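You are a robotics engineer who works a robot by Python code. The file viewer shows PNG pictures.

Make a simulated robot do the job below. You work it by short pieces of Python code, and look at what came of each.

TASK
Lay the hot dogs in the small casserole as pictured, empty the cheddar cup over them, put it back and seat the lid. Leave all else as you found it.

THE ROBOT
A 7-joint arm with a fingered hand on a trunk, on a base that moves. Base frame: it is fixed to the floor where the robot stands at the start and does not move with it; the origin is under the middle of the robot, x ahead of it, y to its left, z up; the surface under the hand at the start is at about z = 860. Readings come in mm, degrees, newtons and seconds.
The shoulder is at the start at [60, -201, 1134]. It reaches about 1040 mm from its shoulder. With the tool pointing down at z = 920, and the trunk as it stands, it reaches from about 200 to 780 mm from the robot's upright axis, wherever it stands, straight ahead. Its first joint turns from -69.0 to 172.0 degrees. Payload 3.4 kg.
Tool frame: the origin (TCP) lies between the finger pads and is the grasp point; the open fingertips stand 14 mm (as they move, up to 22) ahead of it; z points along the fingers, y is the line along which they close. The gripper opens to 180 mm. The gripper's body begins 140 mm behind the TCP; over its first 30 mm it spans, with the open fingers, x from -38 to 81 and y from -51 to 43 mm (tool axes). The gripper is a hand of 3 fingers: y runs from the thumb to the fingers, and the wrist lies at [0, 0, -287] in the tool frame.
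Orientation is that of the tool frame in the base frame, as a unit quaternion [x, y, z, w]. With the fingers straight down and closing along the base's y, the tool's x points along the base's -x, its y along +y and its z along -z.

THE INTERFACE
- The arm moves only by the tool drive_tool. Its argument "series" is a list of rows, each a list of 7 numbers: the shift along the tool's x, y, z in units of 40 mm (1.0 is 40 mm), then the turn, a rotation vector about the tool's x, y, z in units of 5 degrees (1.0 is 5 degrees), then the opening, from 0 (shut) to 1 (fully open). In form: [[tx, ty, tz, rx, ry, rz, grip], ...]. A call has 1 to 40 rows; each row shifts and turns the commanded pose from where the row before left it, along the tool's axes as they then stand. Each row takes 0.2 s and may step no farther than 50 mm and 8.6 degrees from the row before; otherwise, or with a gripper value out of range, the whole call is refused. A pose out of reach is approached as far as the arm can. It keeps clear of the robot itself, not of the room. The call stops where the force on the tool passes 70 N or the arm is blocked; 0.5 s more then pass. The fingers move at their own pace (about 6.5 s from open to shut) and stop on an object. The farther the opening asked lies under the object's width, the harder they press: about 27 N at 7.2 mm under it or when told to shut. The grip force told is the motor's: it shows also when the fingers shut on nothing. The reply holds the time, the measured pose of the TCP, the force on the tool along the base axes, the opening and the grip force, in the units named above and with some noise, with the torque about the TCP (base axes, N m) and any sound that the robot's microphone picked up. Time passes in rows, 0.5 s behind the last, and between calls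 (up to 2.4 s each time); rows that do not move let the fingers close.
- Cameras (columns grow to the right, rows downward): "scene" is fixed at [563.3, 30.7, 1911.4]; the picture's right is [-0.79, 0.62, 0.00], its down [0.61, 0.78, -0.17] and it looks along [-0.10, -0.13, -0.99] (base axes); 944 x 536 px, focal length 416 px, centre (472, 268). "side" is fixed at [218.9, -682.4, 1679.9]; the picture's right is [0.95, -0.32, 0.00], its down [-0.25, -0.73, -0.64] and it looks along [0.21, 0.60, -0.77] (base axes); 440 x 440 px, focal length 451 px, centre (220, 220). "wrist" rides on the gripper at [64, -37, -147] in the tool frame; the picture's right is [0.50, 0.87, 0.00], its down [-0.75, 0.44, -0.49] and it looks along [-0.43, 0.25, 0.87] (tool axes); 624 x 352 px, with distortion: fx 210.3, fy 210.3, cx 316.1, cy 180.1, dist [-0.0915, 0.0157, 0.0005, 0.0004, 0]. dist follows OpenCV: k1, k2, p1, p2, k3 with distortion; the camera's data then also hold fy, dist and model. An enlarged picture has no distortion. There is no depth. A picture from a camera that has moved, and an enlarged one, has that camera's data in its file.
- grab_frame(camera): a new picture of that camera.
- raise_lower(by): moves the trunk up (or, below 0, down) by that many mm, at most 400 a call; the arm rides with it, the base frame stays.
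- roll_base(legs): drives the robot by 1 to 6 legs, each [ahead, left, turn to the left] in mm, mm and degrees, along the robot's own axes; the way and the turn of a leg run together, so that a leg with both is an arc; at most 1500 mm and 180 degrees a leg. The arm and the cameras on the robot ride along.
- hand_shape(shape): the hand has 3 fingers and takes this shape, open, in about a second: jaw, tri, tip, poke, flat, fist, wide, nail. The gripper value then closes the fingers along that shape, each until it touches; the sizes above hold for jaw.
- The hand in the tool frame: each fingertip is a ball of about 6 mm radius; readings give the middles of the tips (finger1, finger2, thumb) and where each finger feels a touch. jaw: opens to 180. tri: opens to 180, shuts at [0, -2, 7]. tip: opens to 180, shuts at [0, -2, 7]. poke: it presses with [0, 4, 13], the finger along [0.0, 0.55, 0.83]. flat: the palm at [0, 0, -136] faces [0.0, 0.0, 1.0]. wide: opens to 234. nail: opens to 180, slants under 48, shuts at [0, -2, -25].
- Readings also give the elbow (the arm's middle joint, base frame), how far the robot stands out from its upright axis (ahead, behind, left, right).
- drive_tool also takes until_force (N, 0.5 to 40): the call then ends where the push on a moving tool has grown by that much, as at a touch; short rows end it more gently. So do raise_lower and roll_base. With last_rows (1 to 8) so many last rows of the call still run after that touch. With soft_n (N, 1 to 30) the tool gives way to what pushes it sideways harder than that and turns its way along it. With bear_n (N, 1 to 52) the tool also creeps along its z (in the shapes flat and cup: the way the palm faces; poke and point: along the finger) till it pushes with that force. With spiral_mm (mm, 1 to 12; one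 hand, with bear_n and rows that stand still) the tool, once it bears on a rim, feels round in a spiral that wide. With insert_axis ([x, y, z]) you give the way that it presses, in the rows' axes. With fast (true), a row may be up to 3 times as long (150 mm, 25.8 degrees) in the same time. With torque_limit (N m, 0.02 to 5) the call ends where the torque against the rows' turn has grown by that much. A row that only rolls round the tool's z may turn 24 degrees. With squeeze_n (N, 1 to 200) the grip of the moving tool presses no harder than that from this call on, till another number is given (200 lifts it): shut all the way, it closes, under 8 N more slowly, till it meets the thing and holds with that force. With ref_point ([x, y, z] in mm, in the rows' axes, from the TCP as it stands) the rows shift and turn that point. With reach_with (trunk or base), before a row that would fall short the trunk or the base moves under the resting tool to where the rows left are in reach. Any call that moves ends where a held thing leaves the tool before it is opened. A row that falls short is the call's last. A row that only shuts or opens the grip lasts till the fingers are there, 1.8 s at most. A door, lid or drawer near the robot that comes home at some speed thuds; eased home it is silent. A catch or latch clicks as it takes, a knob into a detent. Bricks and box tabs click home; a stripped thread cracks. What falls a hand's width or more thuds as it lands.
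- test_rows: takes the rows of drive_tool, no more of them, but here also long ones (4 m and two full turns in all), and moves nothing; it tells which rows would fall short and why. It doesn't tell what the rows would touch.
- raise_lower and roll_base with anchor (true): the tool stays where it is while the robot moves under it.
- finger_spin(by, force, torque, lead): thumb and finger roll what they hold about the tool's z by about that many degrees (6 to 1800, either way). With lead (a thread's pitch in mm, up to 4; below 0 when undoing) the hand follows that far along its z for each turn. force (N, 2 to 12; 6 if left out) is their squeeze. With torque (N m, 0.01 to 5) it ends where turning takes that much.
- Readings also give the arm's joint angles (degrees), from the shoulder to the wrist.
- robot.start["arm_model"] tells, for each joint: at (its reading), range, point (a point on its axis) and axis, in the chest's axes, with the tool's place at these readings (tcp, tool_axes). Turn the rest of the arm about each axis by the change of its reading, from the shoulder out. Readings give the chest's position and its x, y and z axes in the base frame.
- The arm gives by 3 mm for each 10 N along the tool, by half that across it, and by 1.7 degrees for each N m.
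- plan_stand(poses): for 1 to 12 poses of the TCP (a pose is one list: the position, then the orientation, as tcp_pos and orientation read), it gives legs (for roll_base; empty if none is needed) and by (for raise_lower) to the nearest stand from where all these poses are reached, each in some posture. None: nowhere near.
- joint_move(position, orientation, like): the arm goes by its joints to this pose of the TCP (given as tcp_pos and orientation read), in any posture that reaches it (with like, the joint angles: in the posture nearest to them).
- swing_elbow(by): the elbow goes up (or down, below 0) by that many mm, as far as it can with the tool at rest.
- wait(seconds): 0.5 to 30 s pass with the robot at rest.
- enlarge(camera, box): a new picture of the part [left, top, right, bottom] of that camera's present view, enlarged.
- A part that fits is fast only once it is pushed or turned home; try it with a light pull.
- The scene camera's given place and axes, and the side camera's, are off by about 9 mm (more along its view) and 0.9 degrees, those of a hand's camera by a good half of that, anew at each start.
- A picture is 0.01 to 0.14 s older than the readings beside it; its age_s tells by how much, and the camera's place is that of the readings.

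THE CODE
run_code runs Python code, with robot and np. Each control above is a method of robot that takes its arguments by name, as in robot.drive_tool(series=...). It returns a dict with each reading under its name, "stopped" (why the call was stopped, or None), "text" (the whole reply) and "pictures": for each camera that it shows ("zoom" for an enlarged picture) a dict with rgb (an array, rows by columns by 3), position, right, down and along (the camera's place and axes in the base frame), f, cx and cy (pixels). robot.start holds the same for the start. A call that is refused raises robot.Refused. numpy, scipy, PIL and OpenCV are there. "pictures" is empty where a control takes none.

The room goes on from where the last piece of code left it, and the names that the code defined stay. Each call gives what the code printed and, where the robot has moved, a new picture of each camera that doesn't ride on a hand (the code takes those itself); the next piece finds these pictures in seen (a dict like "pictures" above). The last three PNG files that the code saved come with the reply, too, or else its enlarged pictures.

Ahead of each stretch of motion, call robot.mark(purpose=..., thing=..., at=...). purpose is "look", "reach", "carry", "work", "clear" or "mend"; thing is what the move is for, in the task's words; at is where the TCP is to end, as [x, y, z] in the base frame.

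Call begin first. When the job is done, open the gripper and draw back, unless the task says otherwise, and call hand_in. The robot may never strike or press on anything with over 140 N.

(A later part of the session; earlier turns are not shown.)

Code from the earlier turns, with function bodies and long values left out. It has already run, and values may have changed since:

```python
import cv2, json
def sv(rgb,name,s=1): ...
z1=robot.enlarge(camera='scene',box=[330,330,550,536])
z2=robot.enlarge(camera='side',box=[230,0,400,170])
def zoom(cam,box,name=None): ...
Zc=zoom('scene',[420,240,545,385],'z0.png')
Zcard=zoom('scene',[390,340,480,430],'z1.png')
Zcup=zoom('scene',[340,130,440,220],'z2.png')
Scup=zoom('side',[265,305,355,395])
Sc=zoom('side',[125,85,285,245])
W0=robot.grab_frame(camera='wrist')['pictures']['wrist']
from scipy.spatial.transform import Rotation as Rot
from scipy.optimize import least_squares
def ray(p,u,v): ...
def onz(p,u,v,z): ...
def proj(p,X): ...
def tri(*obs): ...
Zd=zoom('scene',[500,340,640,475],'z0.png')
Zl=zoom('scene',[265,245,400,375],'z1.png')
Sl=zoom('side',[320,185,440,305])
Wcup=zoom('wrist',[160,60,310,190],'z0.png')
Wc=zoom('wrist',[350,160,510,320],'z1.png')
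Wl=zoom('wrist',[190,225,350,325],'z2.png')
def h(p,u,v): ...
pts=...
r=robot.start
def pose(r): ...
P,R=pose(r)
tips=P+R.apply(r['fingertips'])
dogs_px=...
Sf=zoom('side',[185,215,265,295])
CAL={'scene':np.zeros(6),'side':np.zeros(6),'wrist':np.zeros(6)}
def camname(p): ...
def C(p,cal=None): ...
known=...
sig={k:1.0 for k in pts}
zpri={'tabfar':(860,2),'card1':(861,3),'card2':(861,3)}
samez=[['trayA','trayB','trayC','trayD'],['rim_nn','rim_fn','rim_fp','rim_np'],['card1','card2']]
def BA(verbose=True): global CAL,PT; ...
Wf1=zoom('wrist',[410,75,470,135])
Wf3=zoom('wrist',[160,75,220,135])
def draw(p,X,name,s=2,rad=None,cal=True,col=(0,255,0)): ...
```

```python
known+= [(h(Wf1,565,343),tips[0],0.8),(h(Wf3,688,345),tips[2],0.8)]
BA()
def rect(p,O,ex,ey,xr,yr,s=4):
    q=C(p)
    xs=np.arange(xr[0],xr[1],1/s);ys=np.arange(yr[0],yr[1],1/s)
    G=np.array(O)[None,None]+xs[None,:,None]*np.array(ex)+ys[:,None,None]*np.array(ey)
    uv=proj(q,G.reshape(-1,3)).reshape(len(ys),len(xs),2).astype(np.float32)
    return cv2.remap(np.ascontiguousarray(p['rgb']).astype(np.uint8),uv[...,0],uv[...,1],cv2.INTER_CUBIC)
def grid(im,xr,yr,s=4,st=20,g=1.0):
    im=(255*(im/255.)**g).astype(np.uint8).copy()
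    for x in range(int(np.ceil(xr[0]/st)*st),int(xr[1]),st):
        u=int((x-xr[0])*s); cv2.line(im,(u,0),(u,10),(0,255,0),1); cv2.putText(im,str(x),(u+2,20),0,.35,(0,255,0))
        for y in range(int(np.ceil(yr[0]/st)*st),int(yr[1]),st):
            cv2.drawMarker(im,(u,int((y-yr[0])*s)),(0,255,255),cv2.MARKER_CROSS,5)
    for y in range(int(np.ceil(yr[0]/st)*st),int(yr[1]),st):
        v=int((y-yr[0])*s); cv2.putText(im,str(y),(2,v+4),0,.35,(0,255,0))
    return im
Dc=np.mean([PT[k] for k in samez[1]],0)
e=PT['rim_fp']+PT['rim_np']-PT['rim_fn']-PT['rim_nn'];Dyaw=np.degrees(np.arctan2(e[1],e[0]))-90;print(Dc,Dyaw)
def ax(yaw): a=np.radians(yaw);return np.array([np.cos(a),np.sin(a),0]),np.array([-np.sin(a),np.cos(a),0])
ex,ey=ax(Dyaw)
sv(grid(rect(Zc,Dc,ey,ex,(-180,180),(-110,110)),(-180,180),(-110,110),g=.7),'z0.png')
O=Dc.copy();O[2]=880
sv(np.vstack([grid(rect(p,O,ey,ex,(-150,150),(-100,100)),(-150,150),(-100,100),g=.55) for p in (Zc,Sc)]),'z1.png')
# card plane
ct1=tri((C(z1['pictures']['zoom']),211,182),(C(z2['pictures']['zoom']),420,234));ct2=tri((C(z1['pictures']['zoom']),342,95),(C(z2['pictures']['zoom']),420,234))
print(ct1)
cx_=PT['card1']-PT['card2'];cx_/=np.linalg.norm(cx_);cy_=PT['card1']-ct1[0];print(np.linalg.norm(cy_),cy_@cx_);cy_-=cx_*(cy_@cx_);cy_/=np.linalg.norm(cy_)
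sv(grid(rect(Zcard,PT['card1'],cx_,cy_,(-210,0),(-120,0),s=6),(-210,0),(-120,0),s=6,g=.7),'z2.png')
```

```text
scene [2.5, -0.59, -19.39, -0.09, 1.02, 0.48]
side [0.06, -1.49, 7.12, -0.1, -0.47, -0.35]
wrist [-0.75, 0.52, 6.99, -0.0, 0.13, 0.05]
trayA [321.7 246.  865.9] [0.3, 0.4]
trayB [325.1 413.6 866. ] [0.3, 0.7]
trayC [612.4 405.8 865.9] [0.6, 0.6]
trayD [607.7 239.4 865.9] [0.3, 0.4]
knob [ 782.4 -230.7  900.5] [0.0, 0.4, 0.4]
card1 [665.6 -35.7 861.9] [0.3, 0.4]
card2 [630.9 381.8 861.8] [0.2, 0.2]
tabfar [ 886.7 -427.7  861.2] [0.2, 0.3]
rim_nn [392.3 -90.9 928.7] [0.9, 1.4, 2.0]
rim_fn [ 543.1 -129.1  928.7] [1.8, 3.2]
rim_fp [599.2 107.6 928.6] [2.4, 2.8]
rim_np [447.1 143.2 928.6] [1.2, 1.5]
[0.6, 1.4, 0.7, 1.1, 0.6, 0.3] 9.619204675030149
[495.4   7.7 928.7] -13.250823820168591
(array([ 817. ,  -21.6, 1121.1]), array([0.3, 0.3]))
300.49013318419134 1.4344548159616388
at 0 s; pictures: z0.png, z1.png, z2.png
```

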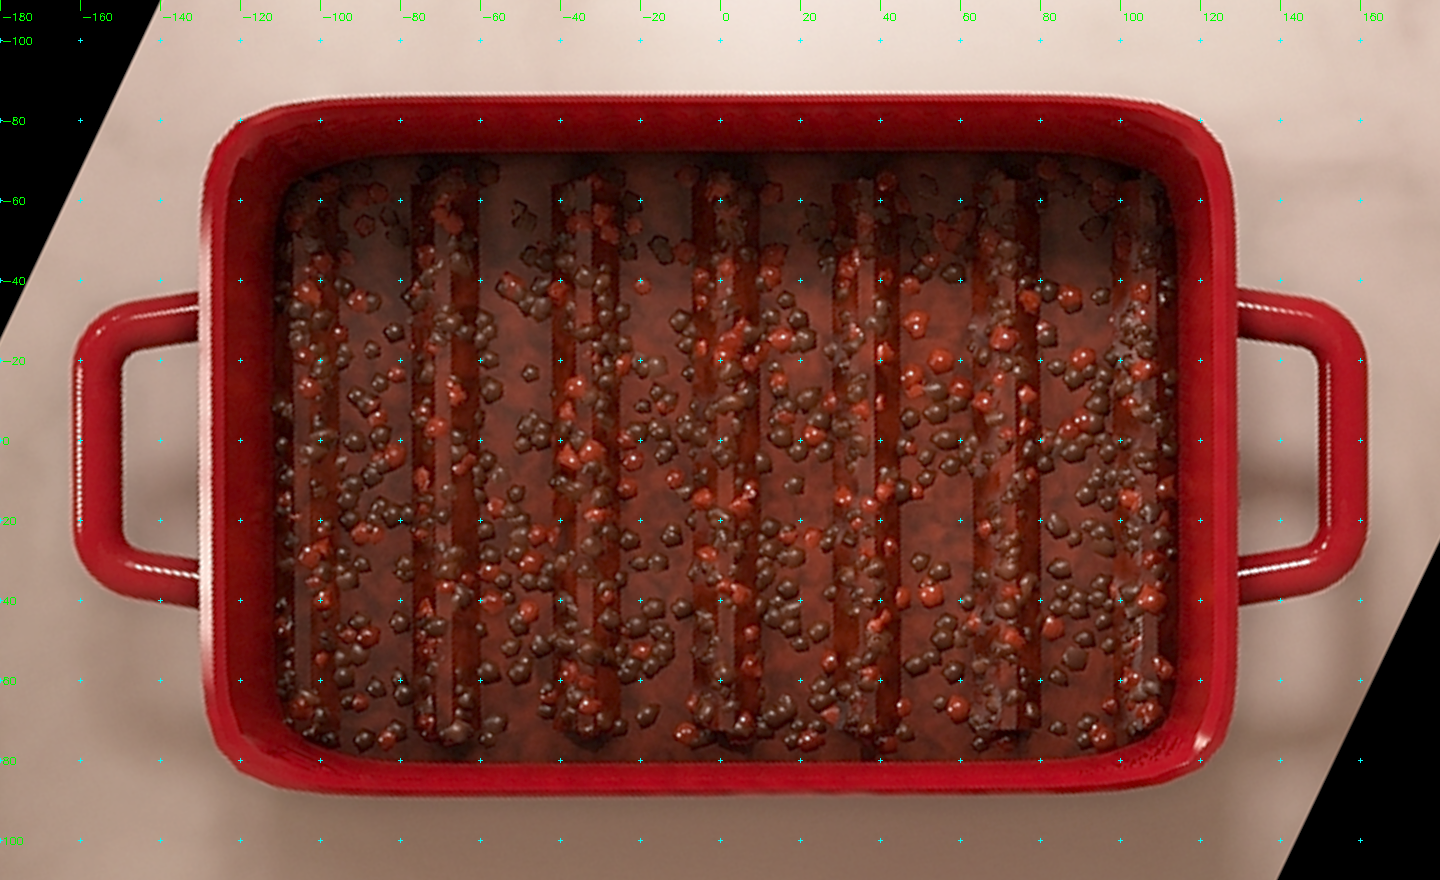

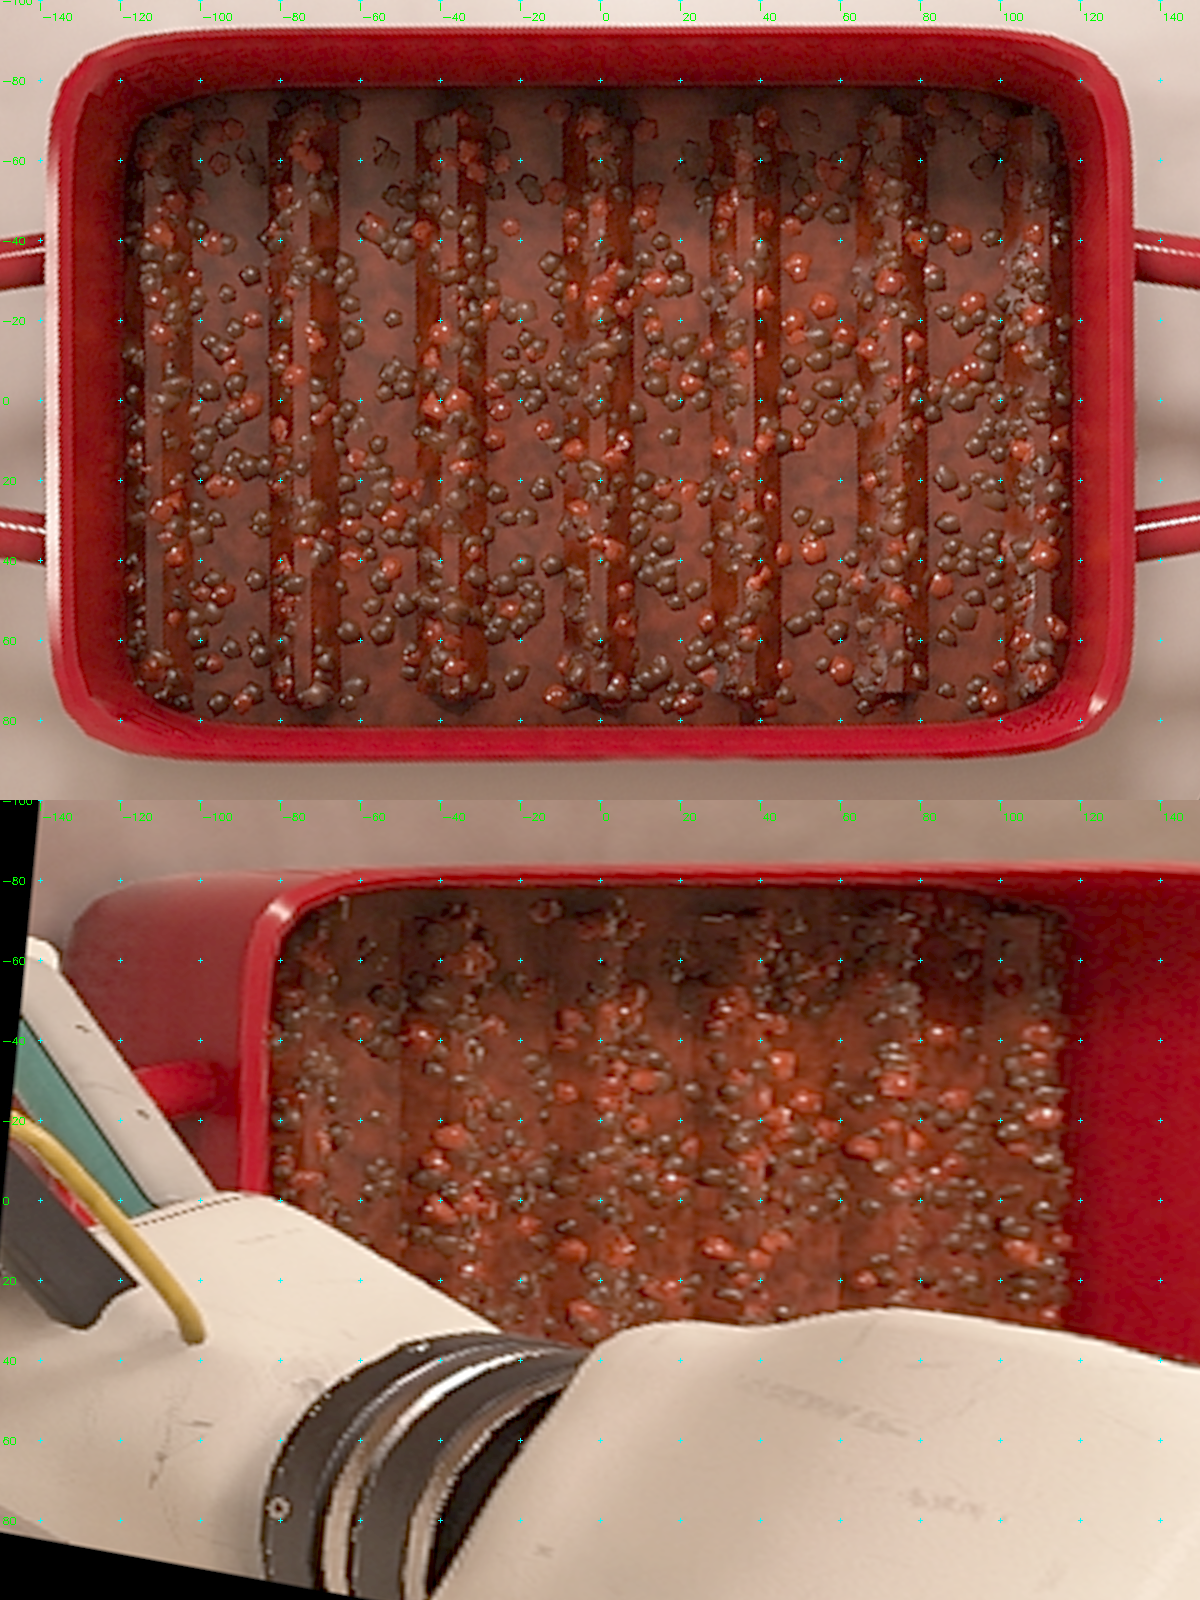

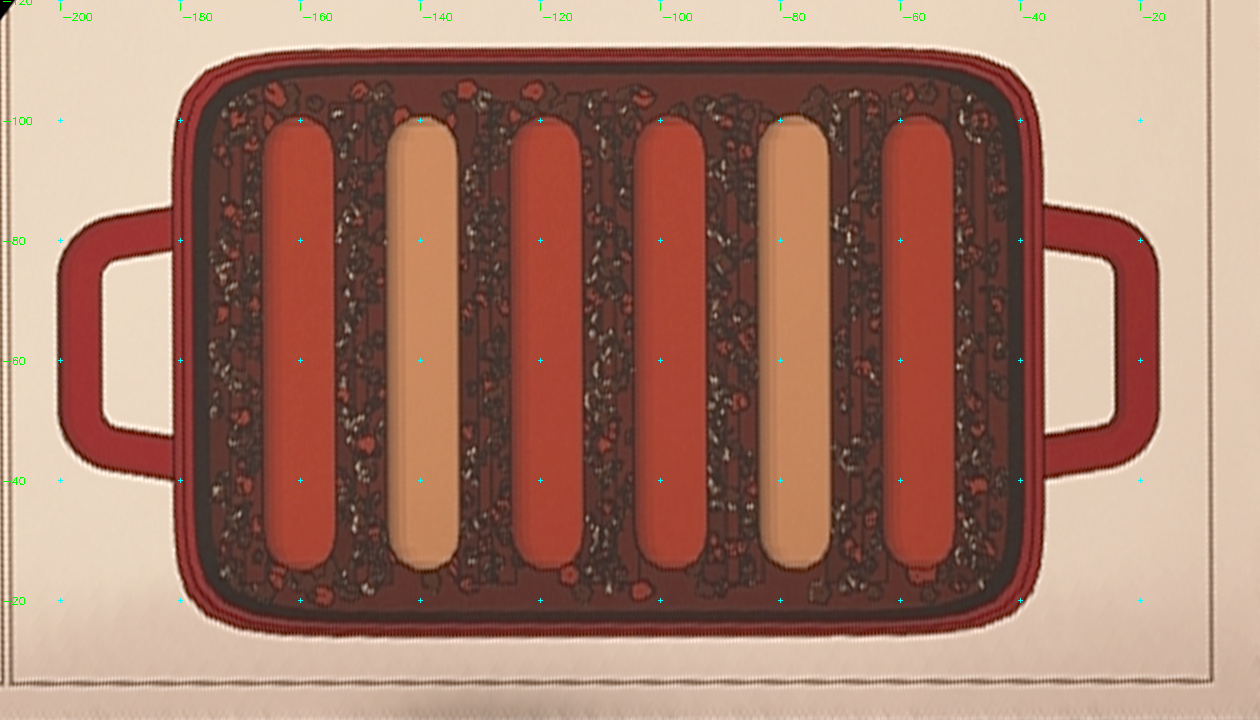

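```python
Dc=Dc+ex*1.2-ey*0.6
dogs=[]
for a,b in dogs_px:
    A=onz(C(Zd),*a,877);B=onz(C(Zd),*b,877);dogs.append(((A+B)/2,np.degrees(np.arctan2(*(B-A)[1::-1]))));print(dogs[-1],np.linalg.norm(A-B))
sv(np.vstack([grid(rect(p,[0,0,877],[1,0,0],[0,1,0],(310,630),(230,430),s=3),(310,630),(230,430),s=3) for p in (Zd,Sc)]),'z0.png')
# cup rim fit (outer edge)
rimobs=[(Zcup,355,235),(Zcup,370,182),(Zcup,410,147),(Zcup,455,134),(Zcup,368,278),(Zcup,400,312),(Zcup,455,329),(Zcup,500,319)]+\
 [h(Wcup,*a) for a in [(510,165),(600,180),(700,243),(765,330),(793,430),(765,530),(700,583),(620,601),(520,580),(440,533),(380,468)]]+\
 [h(Scup,*a) for a in [(430,123),(520,180),(590,270),(620,380),(590,480),(500,555),(410,572),(320,558)]]
def f(x): return [np.linalg.norm(onz(C(o[0]),o[1],o[2],x[2])[:2]-x[:2])-x[3] for o in rimobs]
s=least_squares(f,[420,-390,950,42]);print(s.x,s.fun);cup=s.x
th=np.radians(np.arange(0,360,5));circ=lambda c,r,z:np.stack([c[0]+r*np.cos(th),c[1]+r*np.sin(th),z+0*th],1)
X=np.vstack([circ(cup,cup[3],cup[2]),circ(cup,cup[3],860)])
draw(Wcup,X,'z1.png');draw(Scup,X,'z2.png')
def Rdown(psi): return Rot.from_euler('z',psi,degrees=True)*Rot.from_quat([0,1,0,0])
def PO(p,R): return list(map(float,p))+list(map(float,R.as_quat()))
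slots=[Dc+ey*(i-2.5)*36.7 for i in range(6)]
ps=[PO([*dogs[i][0][:2],z],Rdown(89)) for i in (0,5) for z in (882,980)]+[PO([*slots[i][:2],z],Rdown(166.7)) for i in (0,5) for z in (895,980)]
print(robot.plan_stand(poses=ps)['text'])
print(robot.plan_stand(poses=ps+[PO([782,-231,900],Rdown(180))])['text'])
```

```text
(array([351.4, 327.2, 877. ]), np.float64(88.9942087539266)) 119.48709527567877
(array([397.7, 325.8, 877. ]), np.float64(88.64073674990658)) 118.59030107564709
(array([443.6, 325.9, 877. ]), np.float64(88.52676951260912)) 118.04049521329706
(array([489.8, 331.1, 877. ]), np.float64(88.47502195977242)) 118.1740426531961
(array([535. , 330.6, 877. ]), np.float64(88.1914401498294)) 118.09820393439381
(array([581.2, 320. , 877. ]), np.float64(88.51143812421512)) 117.752322372147
[ 456.5 -404.9  956.5   42.8] [-0.8 -0.8 -1.3 -0.8 -1.1 -0.6  0.3  0.2  1.   0.8  0.1 -0.4 -0.   0.  -0.3 -0.1  0.   0.7  1.4  0.6 -0.4 -0.3  1.   1.2  0.8 -0.1 -0.8]
legs: [[150.0, 75.0, 0.0]]
by: 0.0
legs: [[150.0, 75.0, 0.0]]
by: 0.0
at 0 s; pictures: scene, side, z0.png, z1.png, z2.png
```

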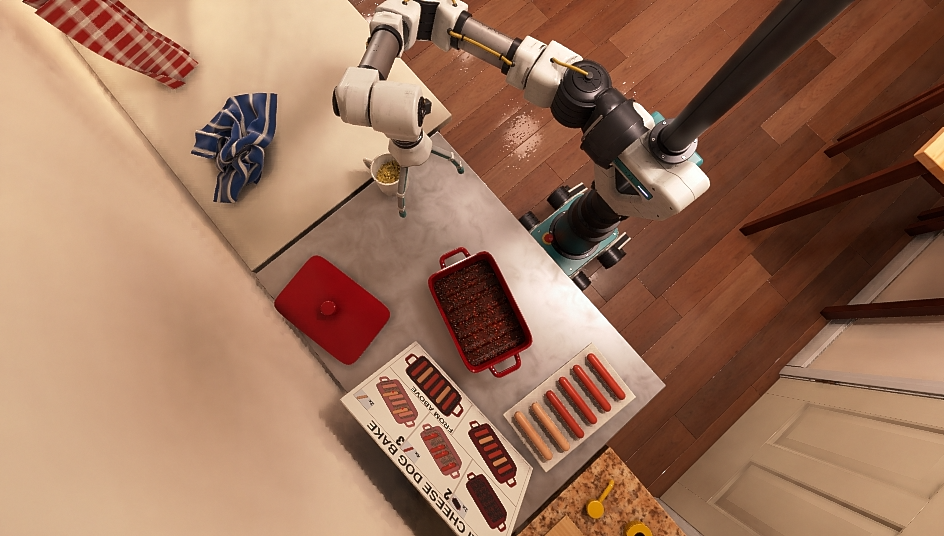

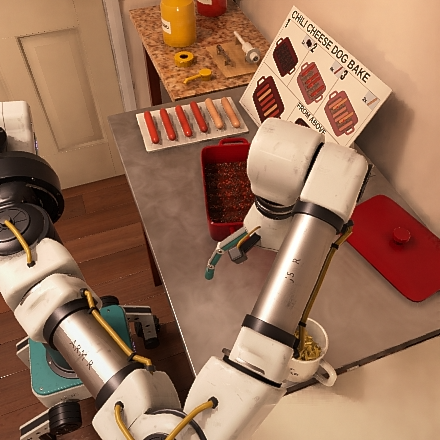

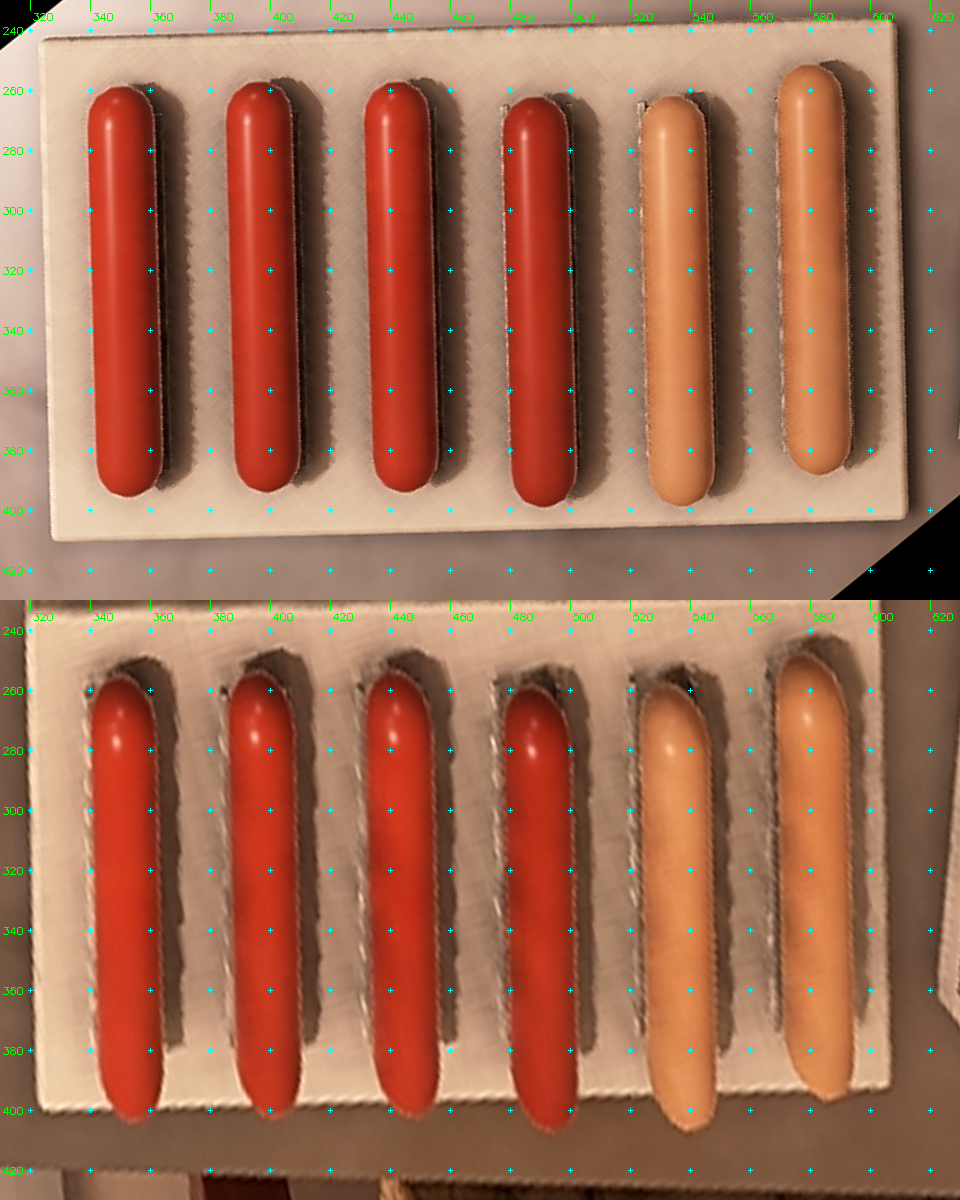

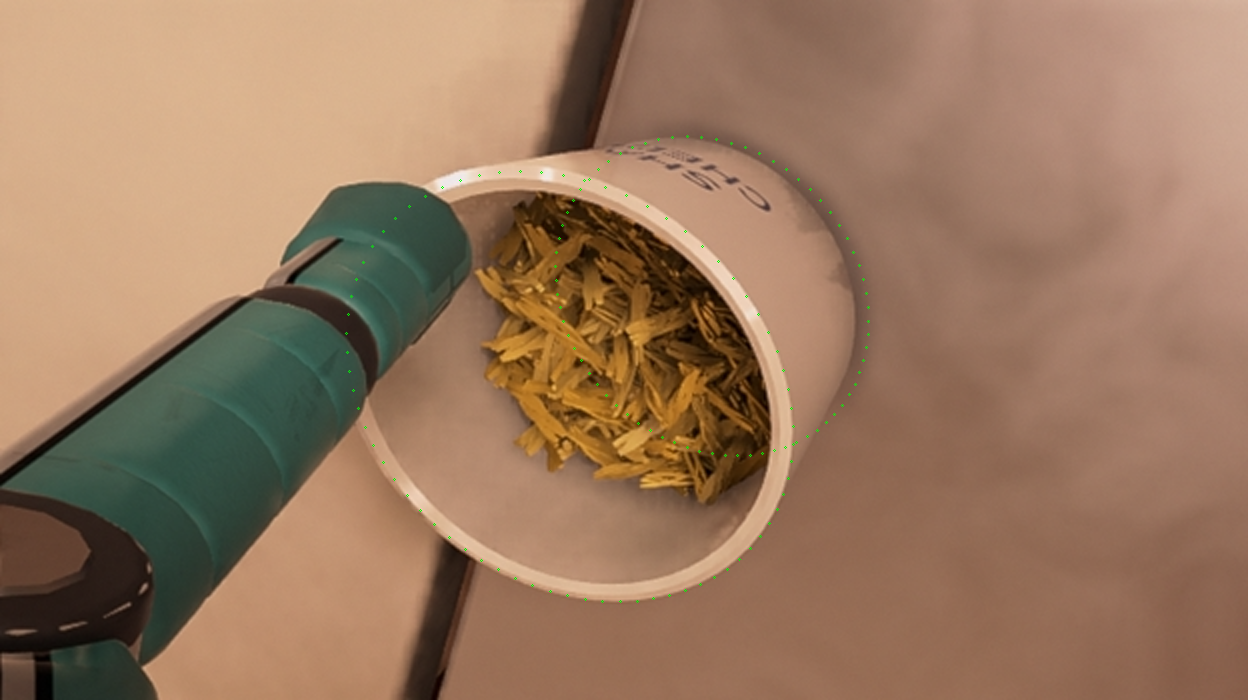

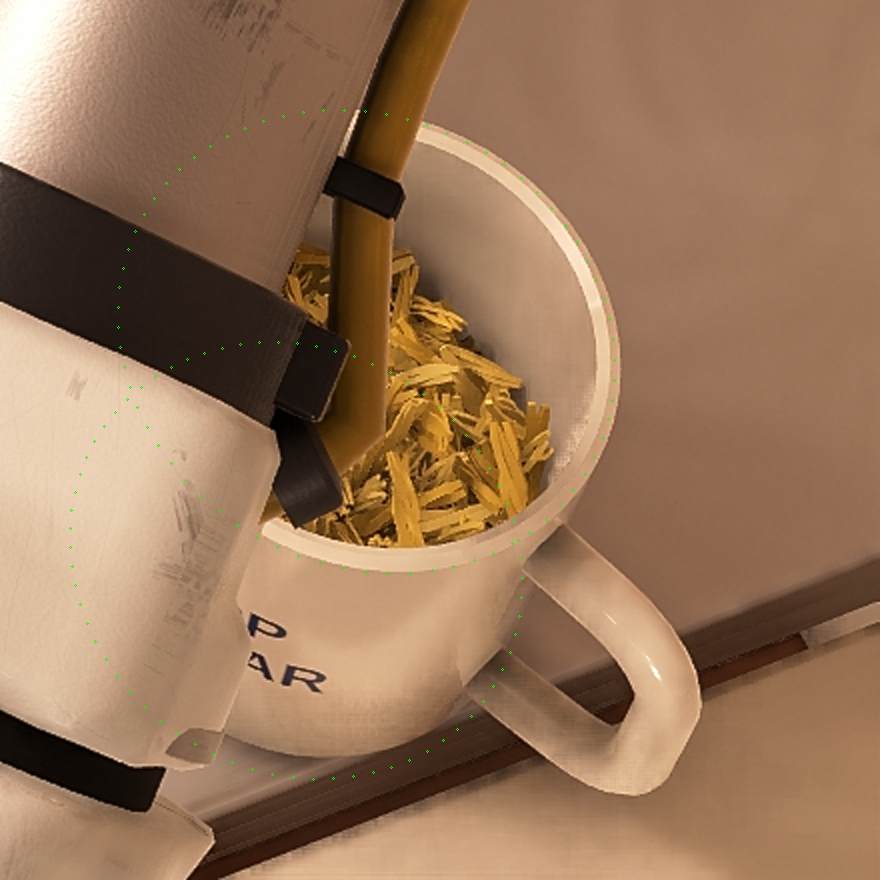

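```python
Zb=zoom('scene',[490,130,720,320],'z0.png')
Sb=zoom('side',[0,200,240,440]); sv(Sb['rgb'],'z1.png',2)
Wb=zoom('wrist',[340,0,624,160]); sv(Wb['rgb'],'z2.png',2)
sc0=robot.start['pictures']['scene']; sd0=robot.start['pictures']['side']
print('table corners',onz(C(sc0),438,132,860),onz(C(sc0),665,386,860),'counter',onz(C(sc0),451,114,860))
am=robot.start['arm_model']
A0=np.array(am['at']);AP=np.array(am['point']);AX=np.array(am['axis']);AX/=np.linalg.norm(AX,axis=1)[:,None];RG=np.array(am['range'])
def fk(q,chest):
    cp,cM=chest
    M=np.eye(3);t=np.zeros(3);J=[]
    for i in range(7):
        J.append(M@AP[i]+t)
        Ri=Rot.from_rotvec(AX[i]*np.radians(q[i]-A0[i])).as_matrix()
        t=M@(AP[i]-Ri@AP[i])+t;M=M@Ri
    p=M@np.array(am['tcp'])+t;Rm=M@np.array(am['tool_axes']).T
    return cp+cM@p,Rot.from_matrix(cM@Rm),cp+np.array(J)@cM.T
def chest(r): return np.array(r['chest position']),np.array(r['chest axes']).T
p,R_,J=fk(A0,chest(robot.start));print(p,J,np.linalg.norm(np.diff(J,axis=0),axis=1))
def ik(p,R,q0,ch,w=0.02):
    def f(q):
        a,b,_=fk(q,ch);return np.r_[a-p,np.degrees((b*R.inv()).as_rotvec())*4,(q-q0)*w]
    s=least_squares(f,np.clip(q0,RG[:,0]+.1,RG[:,1]-.1),bounds=(RG[:,0],RG[:,1]));return s.x,np.linalg.norm(s.fun[:6])
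```

```text
table corners [ 273.7 -447.3  860. ] [247.9 442.7 860. ] counter [ 212.4 -467.1  860. ]
[ 414.7 -312.2 1023.3] [[  59.6 -126.7 1133.6]
 [  59.6 -201.6 1133.6]
 [  96.5 -311.  1134.8]
 [ 209.4 -557.  1152.7]
 [ 303.1 -510.2 1207.4]
 [ 414.1 -310.9 1310.6]
 [ 414.2 -311.1 1255.6]] [ 74.9 115.5 271.3 118.2 250.4  55. ]
at 0 s; pictures: z0.png, z1.png, z2.png
```

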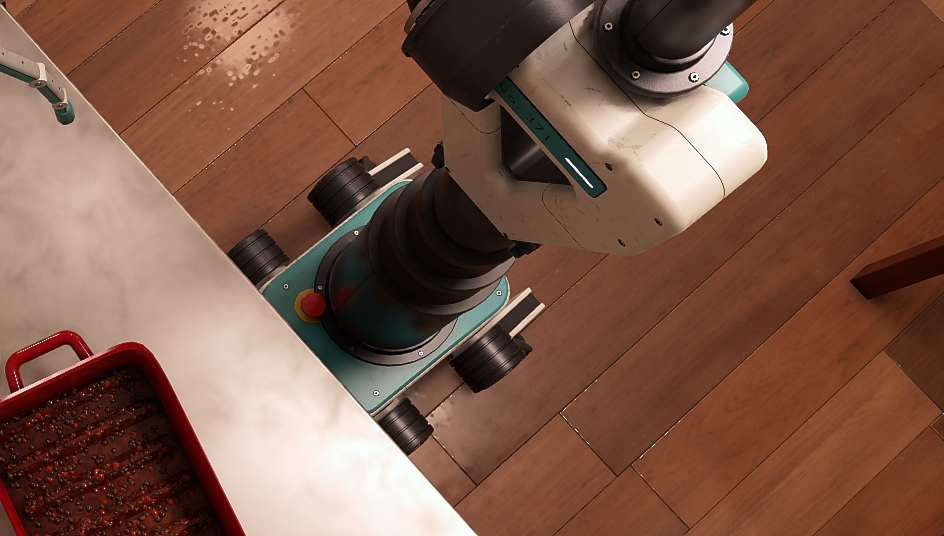

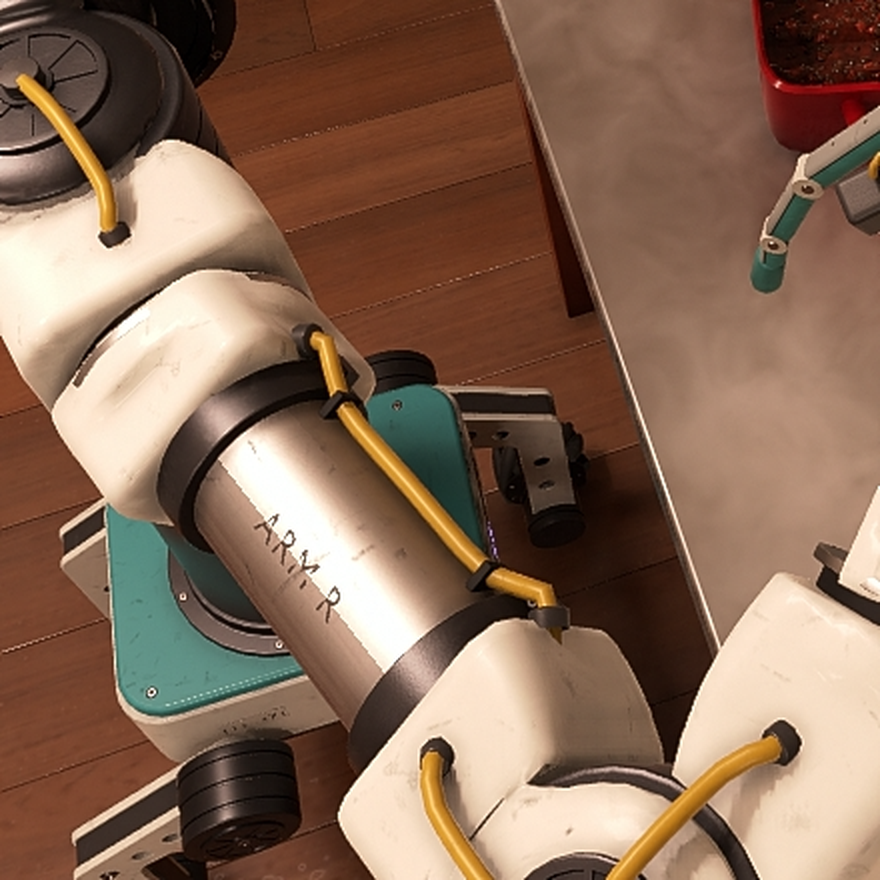

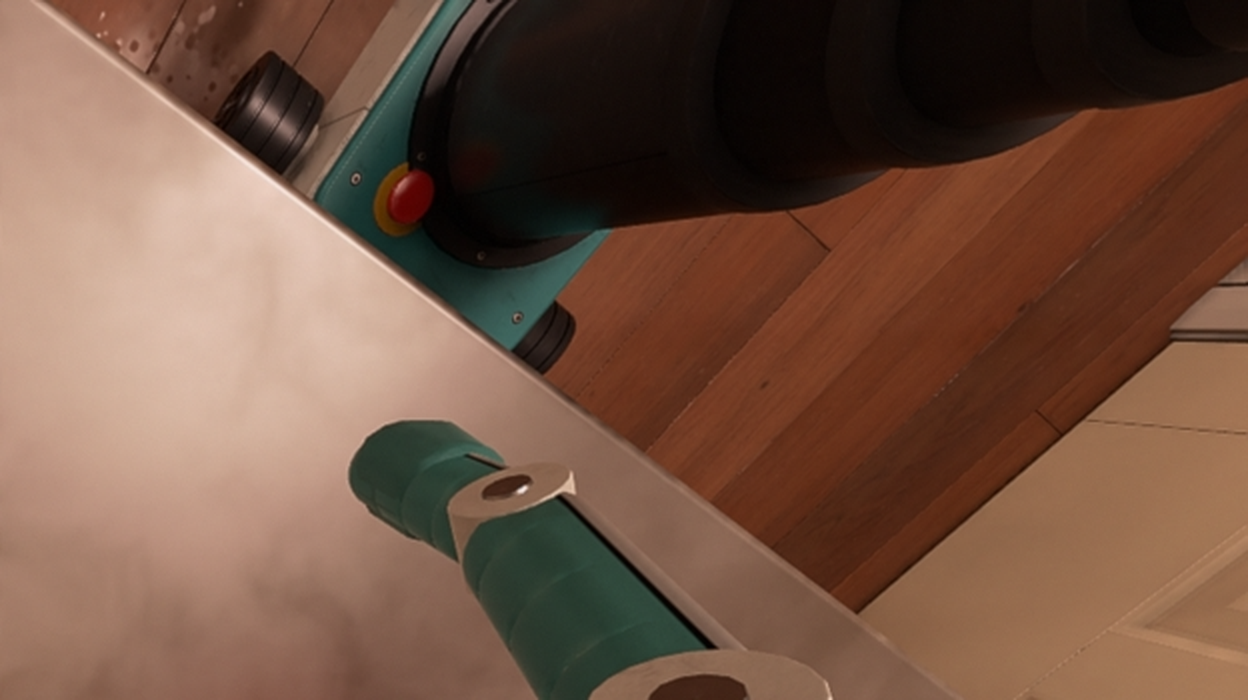

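```python
def T(*obs): return tri(*[(C(o[0]),o[1],o[2]) for o in obs])
P,R=pose(robot.start)
for nm,o in {'pip1':[h(Sf,388,403),h(W0,1018,322)],'dip1':[h(Sf,285,572),h(Wf1,912,380)]}.items():
    X,e_=T(*o);t=R.inv().apply(X-P);print(nm,t,e_,'radial',t[0]*.866+t[1]*.5,'tang',-t[0]*.5+t[1]*.866)
def fplane(p,u,v,P,R,ang,off=0):
    o,d=ray(C(p),u,v);o=R.inv().apply(o-P);d=R.inv().apply(d);a=np.radians(ang);n=np.array([-np.sin(a),np.cos(a),0]);X=o+d*(off-o@n)/(d@n)
    return np.array([X[0]*np.cos(a)+X[1]*np.sin(a),X[2]])
for uv in [(424,380),(672,180),(350,420),(275,540),(259,585),(259,622)]: print(uv,fplane(*h(Sf,*uv),P,R,30,-8))
print('leg',onz(C(Sb),568/2,317/2,0),'outrigger',onz(C(Sb),585/2,450/2,30),onz(C(Sb),555/2,392/2,110),'wheel',onz(C(Sb),400/2,352/2,110))
print('handle top root',T((Zcup,362,190),h(Scup,545,548)),'handle outer',T((Zcup,322,178),h(Scup,675,700)))
cp,cM=chest(robot.start)
def stand(dx,dy,dz): return (cp+[dx,dy,dz],cM)
for st in [(0,200,0),(0,200,120),(70,100,0),(70,100,120),(50,100,120)]:
    print(st)
    for nm,p,R_ in [('d0',[351,327,980],Rdown(89)),('d5',[581,320,980],Rdown(89)),('s0',[475,-82,980],Rdown(167)),('s5',[517,97,980],Rdown(167)),('lid',[782,-231,980],Rdown(150))]:
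        q,e_=ik(np.array(p),R_,np.array([99,30,-64,90,-78,100,30.]),stand(*st));print('  ',nm,q,round(e_,1))
```

```text
pip1 [ 69.6  27.2 -86.6] [0.1 0.1] radial 73.8659933868053 tang -11.248346363349409
dip1 [ 82.9  36.  -39. ] [0.7 0.7] radial 89.83319990776488 tang -10.273409544163858
(424, 380) [ 69.4 -88.8]
(672, 180) [  36.4 -142.4]
(350, 420) [ 80.1 -76.2]
(275, 540) [ 91.7 -42.4]
(259, 585) [ 94.4 -29.7]
(259, 622) [ 94.6 -19.5]
leg [271.9 377.4   0. ] outrigger [250.4 189.   30. ] [234.5 222.6 110. ] wheel [ 86.5 322.9 110. ]
handle top root (array([ 474.2, -447.1,  946.1]), array([2., 2.])) handle outer (array([ 485.7, -471.7,  930. ]), array([1.3, 1.3]))
(0, 200, 0)
   d0 [106.5   6.2 -78.5 103.3 -78.4 100.  100. ] 0.0
   d5 [103.8   4.1 -77.9  64.2 -89.8 103.9  61.8] 0.0
   s0 [ 94.7  63.5 -65.7 106.1 -85.1 111.1 -33.8] 0.0
   s5 [ 98.5  37.5 -71.1  97.5 -86.6 109.1 -16.3] 0.0
   lid [ 105.2   23.5  -18.5    7.  -164.   100.6  -81.8] 15.8
(0, 200, 120)
   d0 [ 90.9   6.5 -81.6 106.9 -94.3  99.2 100.6] 0.0
   d5 [ 93.7   5.7 -81.2  68.3 -96.8  96.3  62.9] 0.0
   s0 [ 86.3  67.1 -74.  109.9 -92.3  96.7 -34.9] 0.0
   s5 [ 90.3  40.1 -78.1 101.3 -94.2  98.1 -16.7] 0.0
   lid [  95.2   23.6  -14.9    7.1 -164.    92.9  -81.7] 8.5
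(70, 100, 0)
   d0 [110.  -10.9 -79.7  94.9 -77.1  96.7 108.7] 0.0
   d5 [105.1  -7.6 -78.5  62.8 -88.2 102.6  72.4] 0.0
   s0 [ 94.   54.4 -63.5 119.7 -79.8 111.4 -10.2] 0.0
   s5 [ 99.3  25.6 -71.8 103.8 -83.8 108.    2.5] 0.0
   lid [104.6  38.6 -78.9  47.5 -96.5 105.  -51.4] 0.0
(70, 100, 120)
   d0 [ 92.6 -11.3 -84.3  98.4 -94.   97.3 110.2] 0.0
   d5 [ 94.1  -6.3 -82.5  66.9 -96.4  95.9  73.6] 0.0
   s0 [ 86.2  58.6 -74.2 123.9 -91.6  98.3 -12.6] 0.0
   s5 [ 90.9  28.  -79.8 107.6 -93.7  98.4   1.8] 0.0
   lid [ 94.2  41.1 -79.5  52.3 -97.1  94.9 -49.3] 0.0
(50, 100, 120)
   d0 [ 92.5 -10.2 -84.   96.4 -94.3  97.4 107.1] 0.0
   d5 [ 94.4  -7.  -82.5  62.7 -96.5  95.5  70.2] 0.0
   s0 [ 86.6  57.3 -74.5 120.4 -92.1  98.3 -14.9] 0.0
   s5 [ 91.1  27.7 -80.  104.2 -93.9  98.2  -1.3] 0.0
   lid [ 95.   37.3 -80.1  45.  -97.4  94.4 -52.8] 0.0
at 0 s; pictures: none, as the robot has not moved
```

```python
from scipy.spatial.transform import Slerp
from scipy.ndimage import gaussian_filter1d
last=robot.start
def show(r):
    global last; last=r
    P,R=pose(r)
    print('stop:',r['stopped'],'| t',r['clock'],'pos',P,'z',np.round(R.apply([0,0,1]),3).tolist(),'psi',round(float(np.degrees(np.arctan2(*(-R.apply([1,0,0]))[1::-1]))),1),'F',r['contact_force'],'T',r['wrist_torque'],'w',r['width'],'gf',r['gripper_force'])
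    print('   tips',r['fingertips'],'q',r['joint angles'],{k:v for k,v in r.items() if k not in robot.start})
    return r
def mkrows(wps,grip,step=40,rstep=7.5,blend=0.5,start=None,acc=2.0):
    P,R=start or pose(last)
    Ps=[P]+[np.array(w[0],float) for w in wps];Rs=[R]+[w[1] for w in wps]
    L=[max(np.linalg.norm(Ps[i+1]-Ps[i])/(wps[i][2] if len(wps[i])>2 else step),np.degrees((Rs[i].inv()*Rs[i+1]).magnitude())/rstep,1e-3) for i in range(len(wps))]
    S=np.r_[0,np.cumsum(L)];sl=Slerp(S,Rot.concatenate(Rs));Ps=np.array(Ps)
    n=int(np.ceil(S[-1]+min(acc,max(S[-1],.5))))
    tt=np.linspace(0,n,n*50+1);v=np.minimum(1,np.minimum(tt,n-tt)/max(acc,1e-6));c=np.cumsum(v);c=c/c[-1]*S[-1]
    rows=[];pp,rr=P,R;path=[]
    for s in c[50::50]:
        s=min(s,S[-1]);b=min(blend*2,s,S[-1]-s);ss=np.clip(s+np.linspace(-b,b,15),0,S[-1])
        p=np.stack([np.interp(ss,S,Ps[:,k]) for k in range(3)],1).mean(0);r=sl(ss).mean()
        g=grip(s/S[-1]) if callable(grip) else grip
        rows.append([*map(float,rr.inv().apply(p-pp)/40),*map(float,np.degrees((rr.inv()*r).as_rotvec())/5),float(g)]);pp,rr=p,r;path.append((p,r))
    mkrows.path=path
    return rows
def go(wps,grip,step=40,rstep=7.5,blend=0.5,acc=2.0,**kw):
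    rows=mkrows(wps,grip,step,rstep,blend,acc=acc)
    assert len(rows)<=40,len(rows)
    return show(robot.drive_tool(series=rows,**kw))
robot.mark(purpose='reach',thing='first red hot dog',at=[346,327,884])
show(robot.raise_lower(by=100))
r=show(robot.roll_base(legs=[[70,85,0]]));print(r['text'])
Rp=Rdown(88.6)
rows=mkrows([([346,327,990],Rp),([346,327,935],Rp)],0.25);print(len(rows))
print(robot.test_rows(series=rows)['text'])
```

```text
stop: None | t 1.7 pos [ 418.5 -318.2 1118.8] z [0.002, 0.0, -1.0] psi -0.0 F [0.4, 0.6, 0.3] T [0.0, -0.02, 0.03] w 179.8 gf 0.1
   tips [[83.4, 48.1, 7.3], [-82.9, 48.3, 6.6], [0.6, -96.0, 7.4]] q [94.2, 68.6, -64.9, 108.0, -80.8, 115.2, 131.5] {}
stop: None | t 3.6 pos [ 486.2 -231.6 1119.7] z [0.004, 0.0, -1.0] psi -0.0 F [0.3, 0.3, -0.1] T [0.01, 0.0, -0.02] w 179.8 gf 0.0
   tips [[83.4, 48.1, 7.3], [-82.9, 48.3, 6.6], [0.6, -96.0, 7.4]] q [94.4, 68.5, -64.8, 108.1, -80.7, 115.3, 131.7] {}
clock: 3.6
tcp_pos: [486.2, -231.6, 1119.7]
orientation: [0.0, 1.0, 0.0, 0.002]
contact_force: [0.3, 0.3, -0.1]
wrist_torque: [0.01, 0.0, -0.02]
width: 179.8
gripper_force: 0.0
shape: jaw
fingertips: [[83.4, 48.1, 7.3], [-82.9, 48.3, 6.6], [0.6, -96.0, 7.4]]
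joint angles: [94.4, 68.5, -64.8, 108.1, -80.7, 115.3, 131.7]
elbow: [265.5, -462.6, 1253.6]
trunk travel left (down, up): [-341.0, 201.0]
robot x, y, heading: [68.9, 85.1, -0.0]
stands out: [519.0, 288.0, 259.0, 634.0]
chest position: [83.4, 79.8, 1234.4]
chest axes: [[0.999, -0.0008, -0.0438], [0.001, 1.0, 0.0051], [0.0438, -0.0051, 0.999]]
19
every row is in reach
fingertips at the last pose, as now bent (base frame): [[294.0, 246.0, 929.0], [298.0, 411.0, 929.0], [440.0, 325.0, 929.0]]
at 4 s; pictures: scene, side
```

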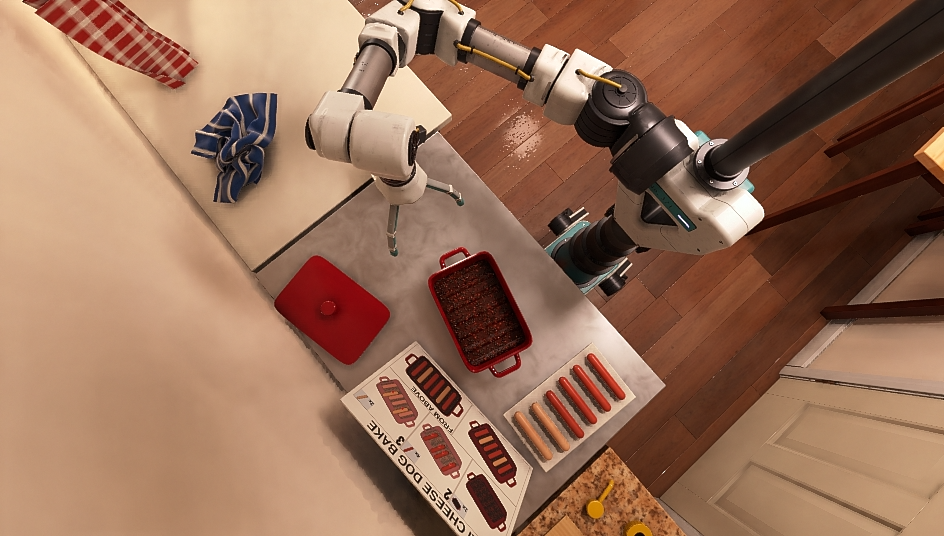

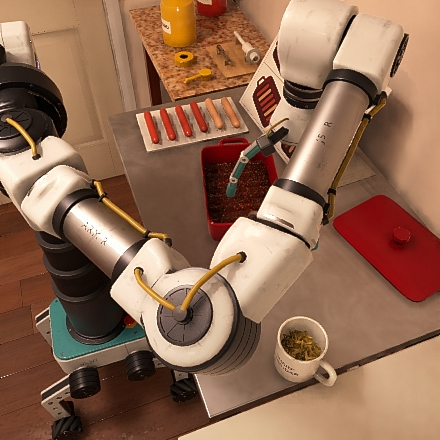

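```python
def wrist(name=None,s=2):
    p=robot.grab_frame(camera='wrist')['pictures']['wrist']
    if name: sv(p['rgb'],name,s)
    return p
def zat(cam,X,half,name=None,s=None):
    p={'scene':sc0,'side':sd0}.get(cam) or wrist()
    u,v=proj(C(p),X);H,W=p['rgb'].shape[:2]
    z=zoom(cam,[int(max(0,u-half)),int(max(0,v-half)),int(min(W,u+half)),int(min(H,v+half))])
    if name: sv(z['rgb'],name,s or (1 if cam=='scene' else 2))
    return z
r1=last
W1=wrist();W1k=zat('wrist',PT['knob'],35);W1c=zat('wrist',PT['card1'],35);W1cup=zat('wrist',cup[:3],45);W1d=zat('wrist',Dc,90)
Scup2=zat('side',cup[:3]-[0,0,40],45)
robot.mark(purpose='reach',thing='first red hot dog',at=[346,327,884])
r=go([([346,327,990],Rp),([346,327,925],Rp,25)],0.245,step=32)
W2=wrist('z0.png');r2=last
P,R=pose(last)
S2=zat('side',P+[0,0,40],70,'z1.png');Z2=zat('scene',P+[0,0,40],70,'z2.png')
```

```text
stop: None | t 9.6 pos [342.7 327.  926. ] z [0.001, -0.001, -1.0] psi 88.5 F [0.2, -0.1, 0.1] T [-0.02, 0.01, 0.01] w 43.0 gf 0.1
   tips [[24.4, 14.2, 8.0], [-23.8, 14.5, 8.1], [0.0, -28.6, 6.8]] q [92.1, -12.3, -92.4, 93.5, -90.7, 87.9, 107.5] {"joints allow a turn about the tool's z of": [60.0, -270.0]}
at 10 s; pictures: scene, side, z0.png, z1.png, z2.png
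```

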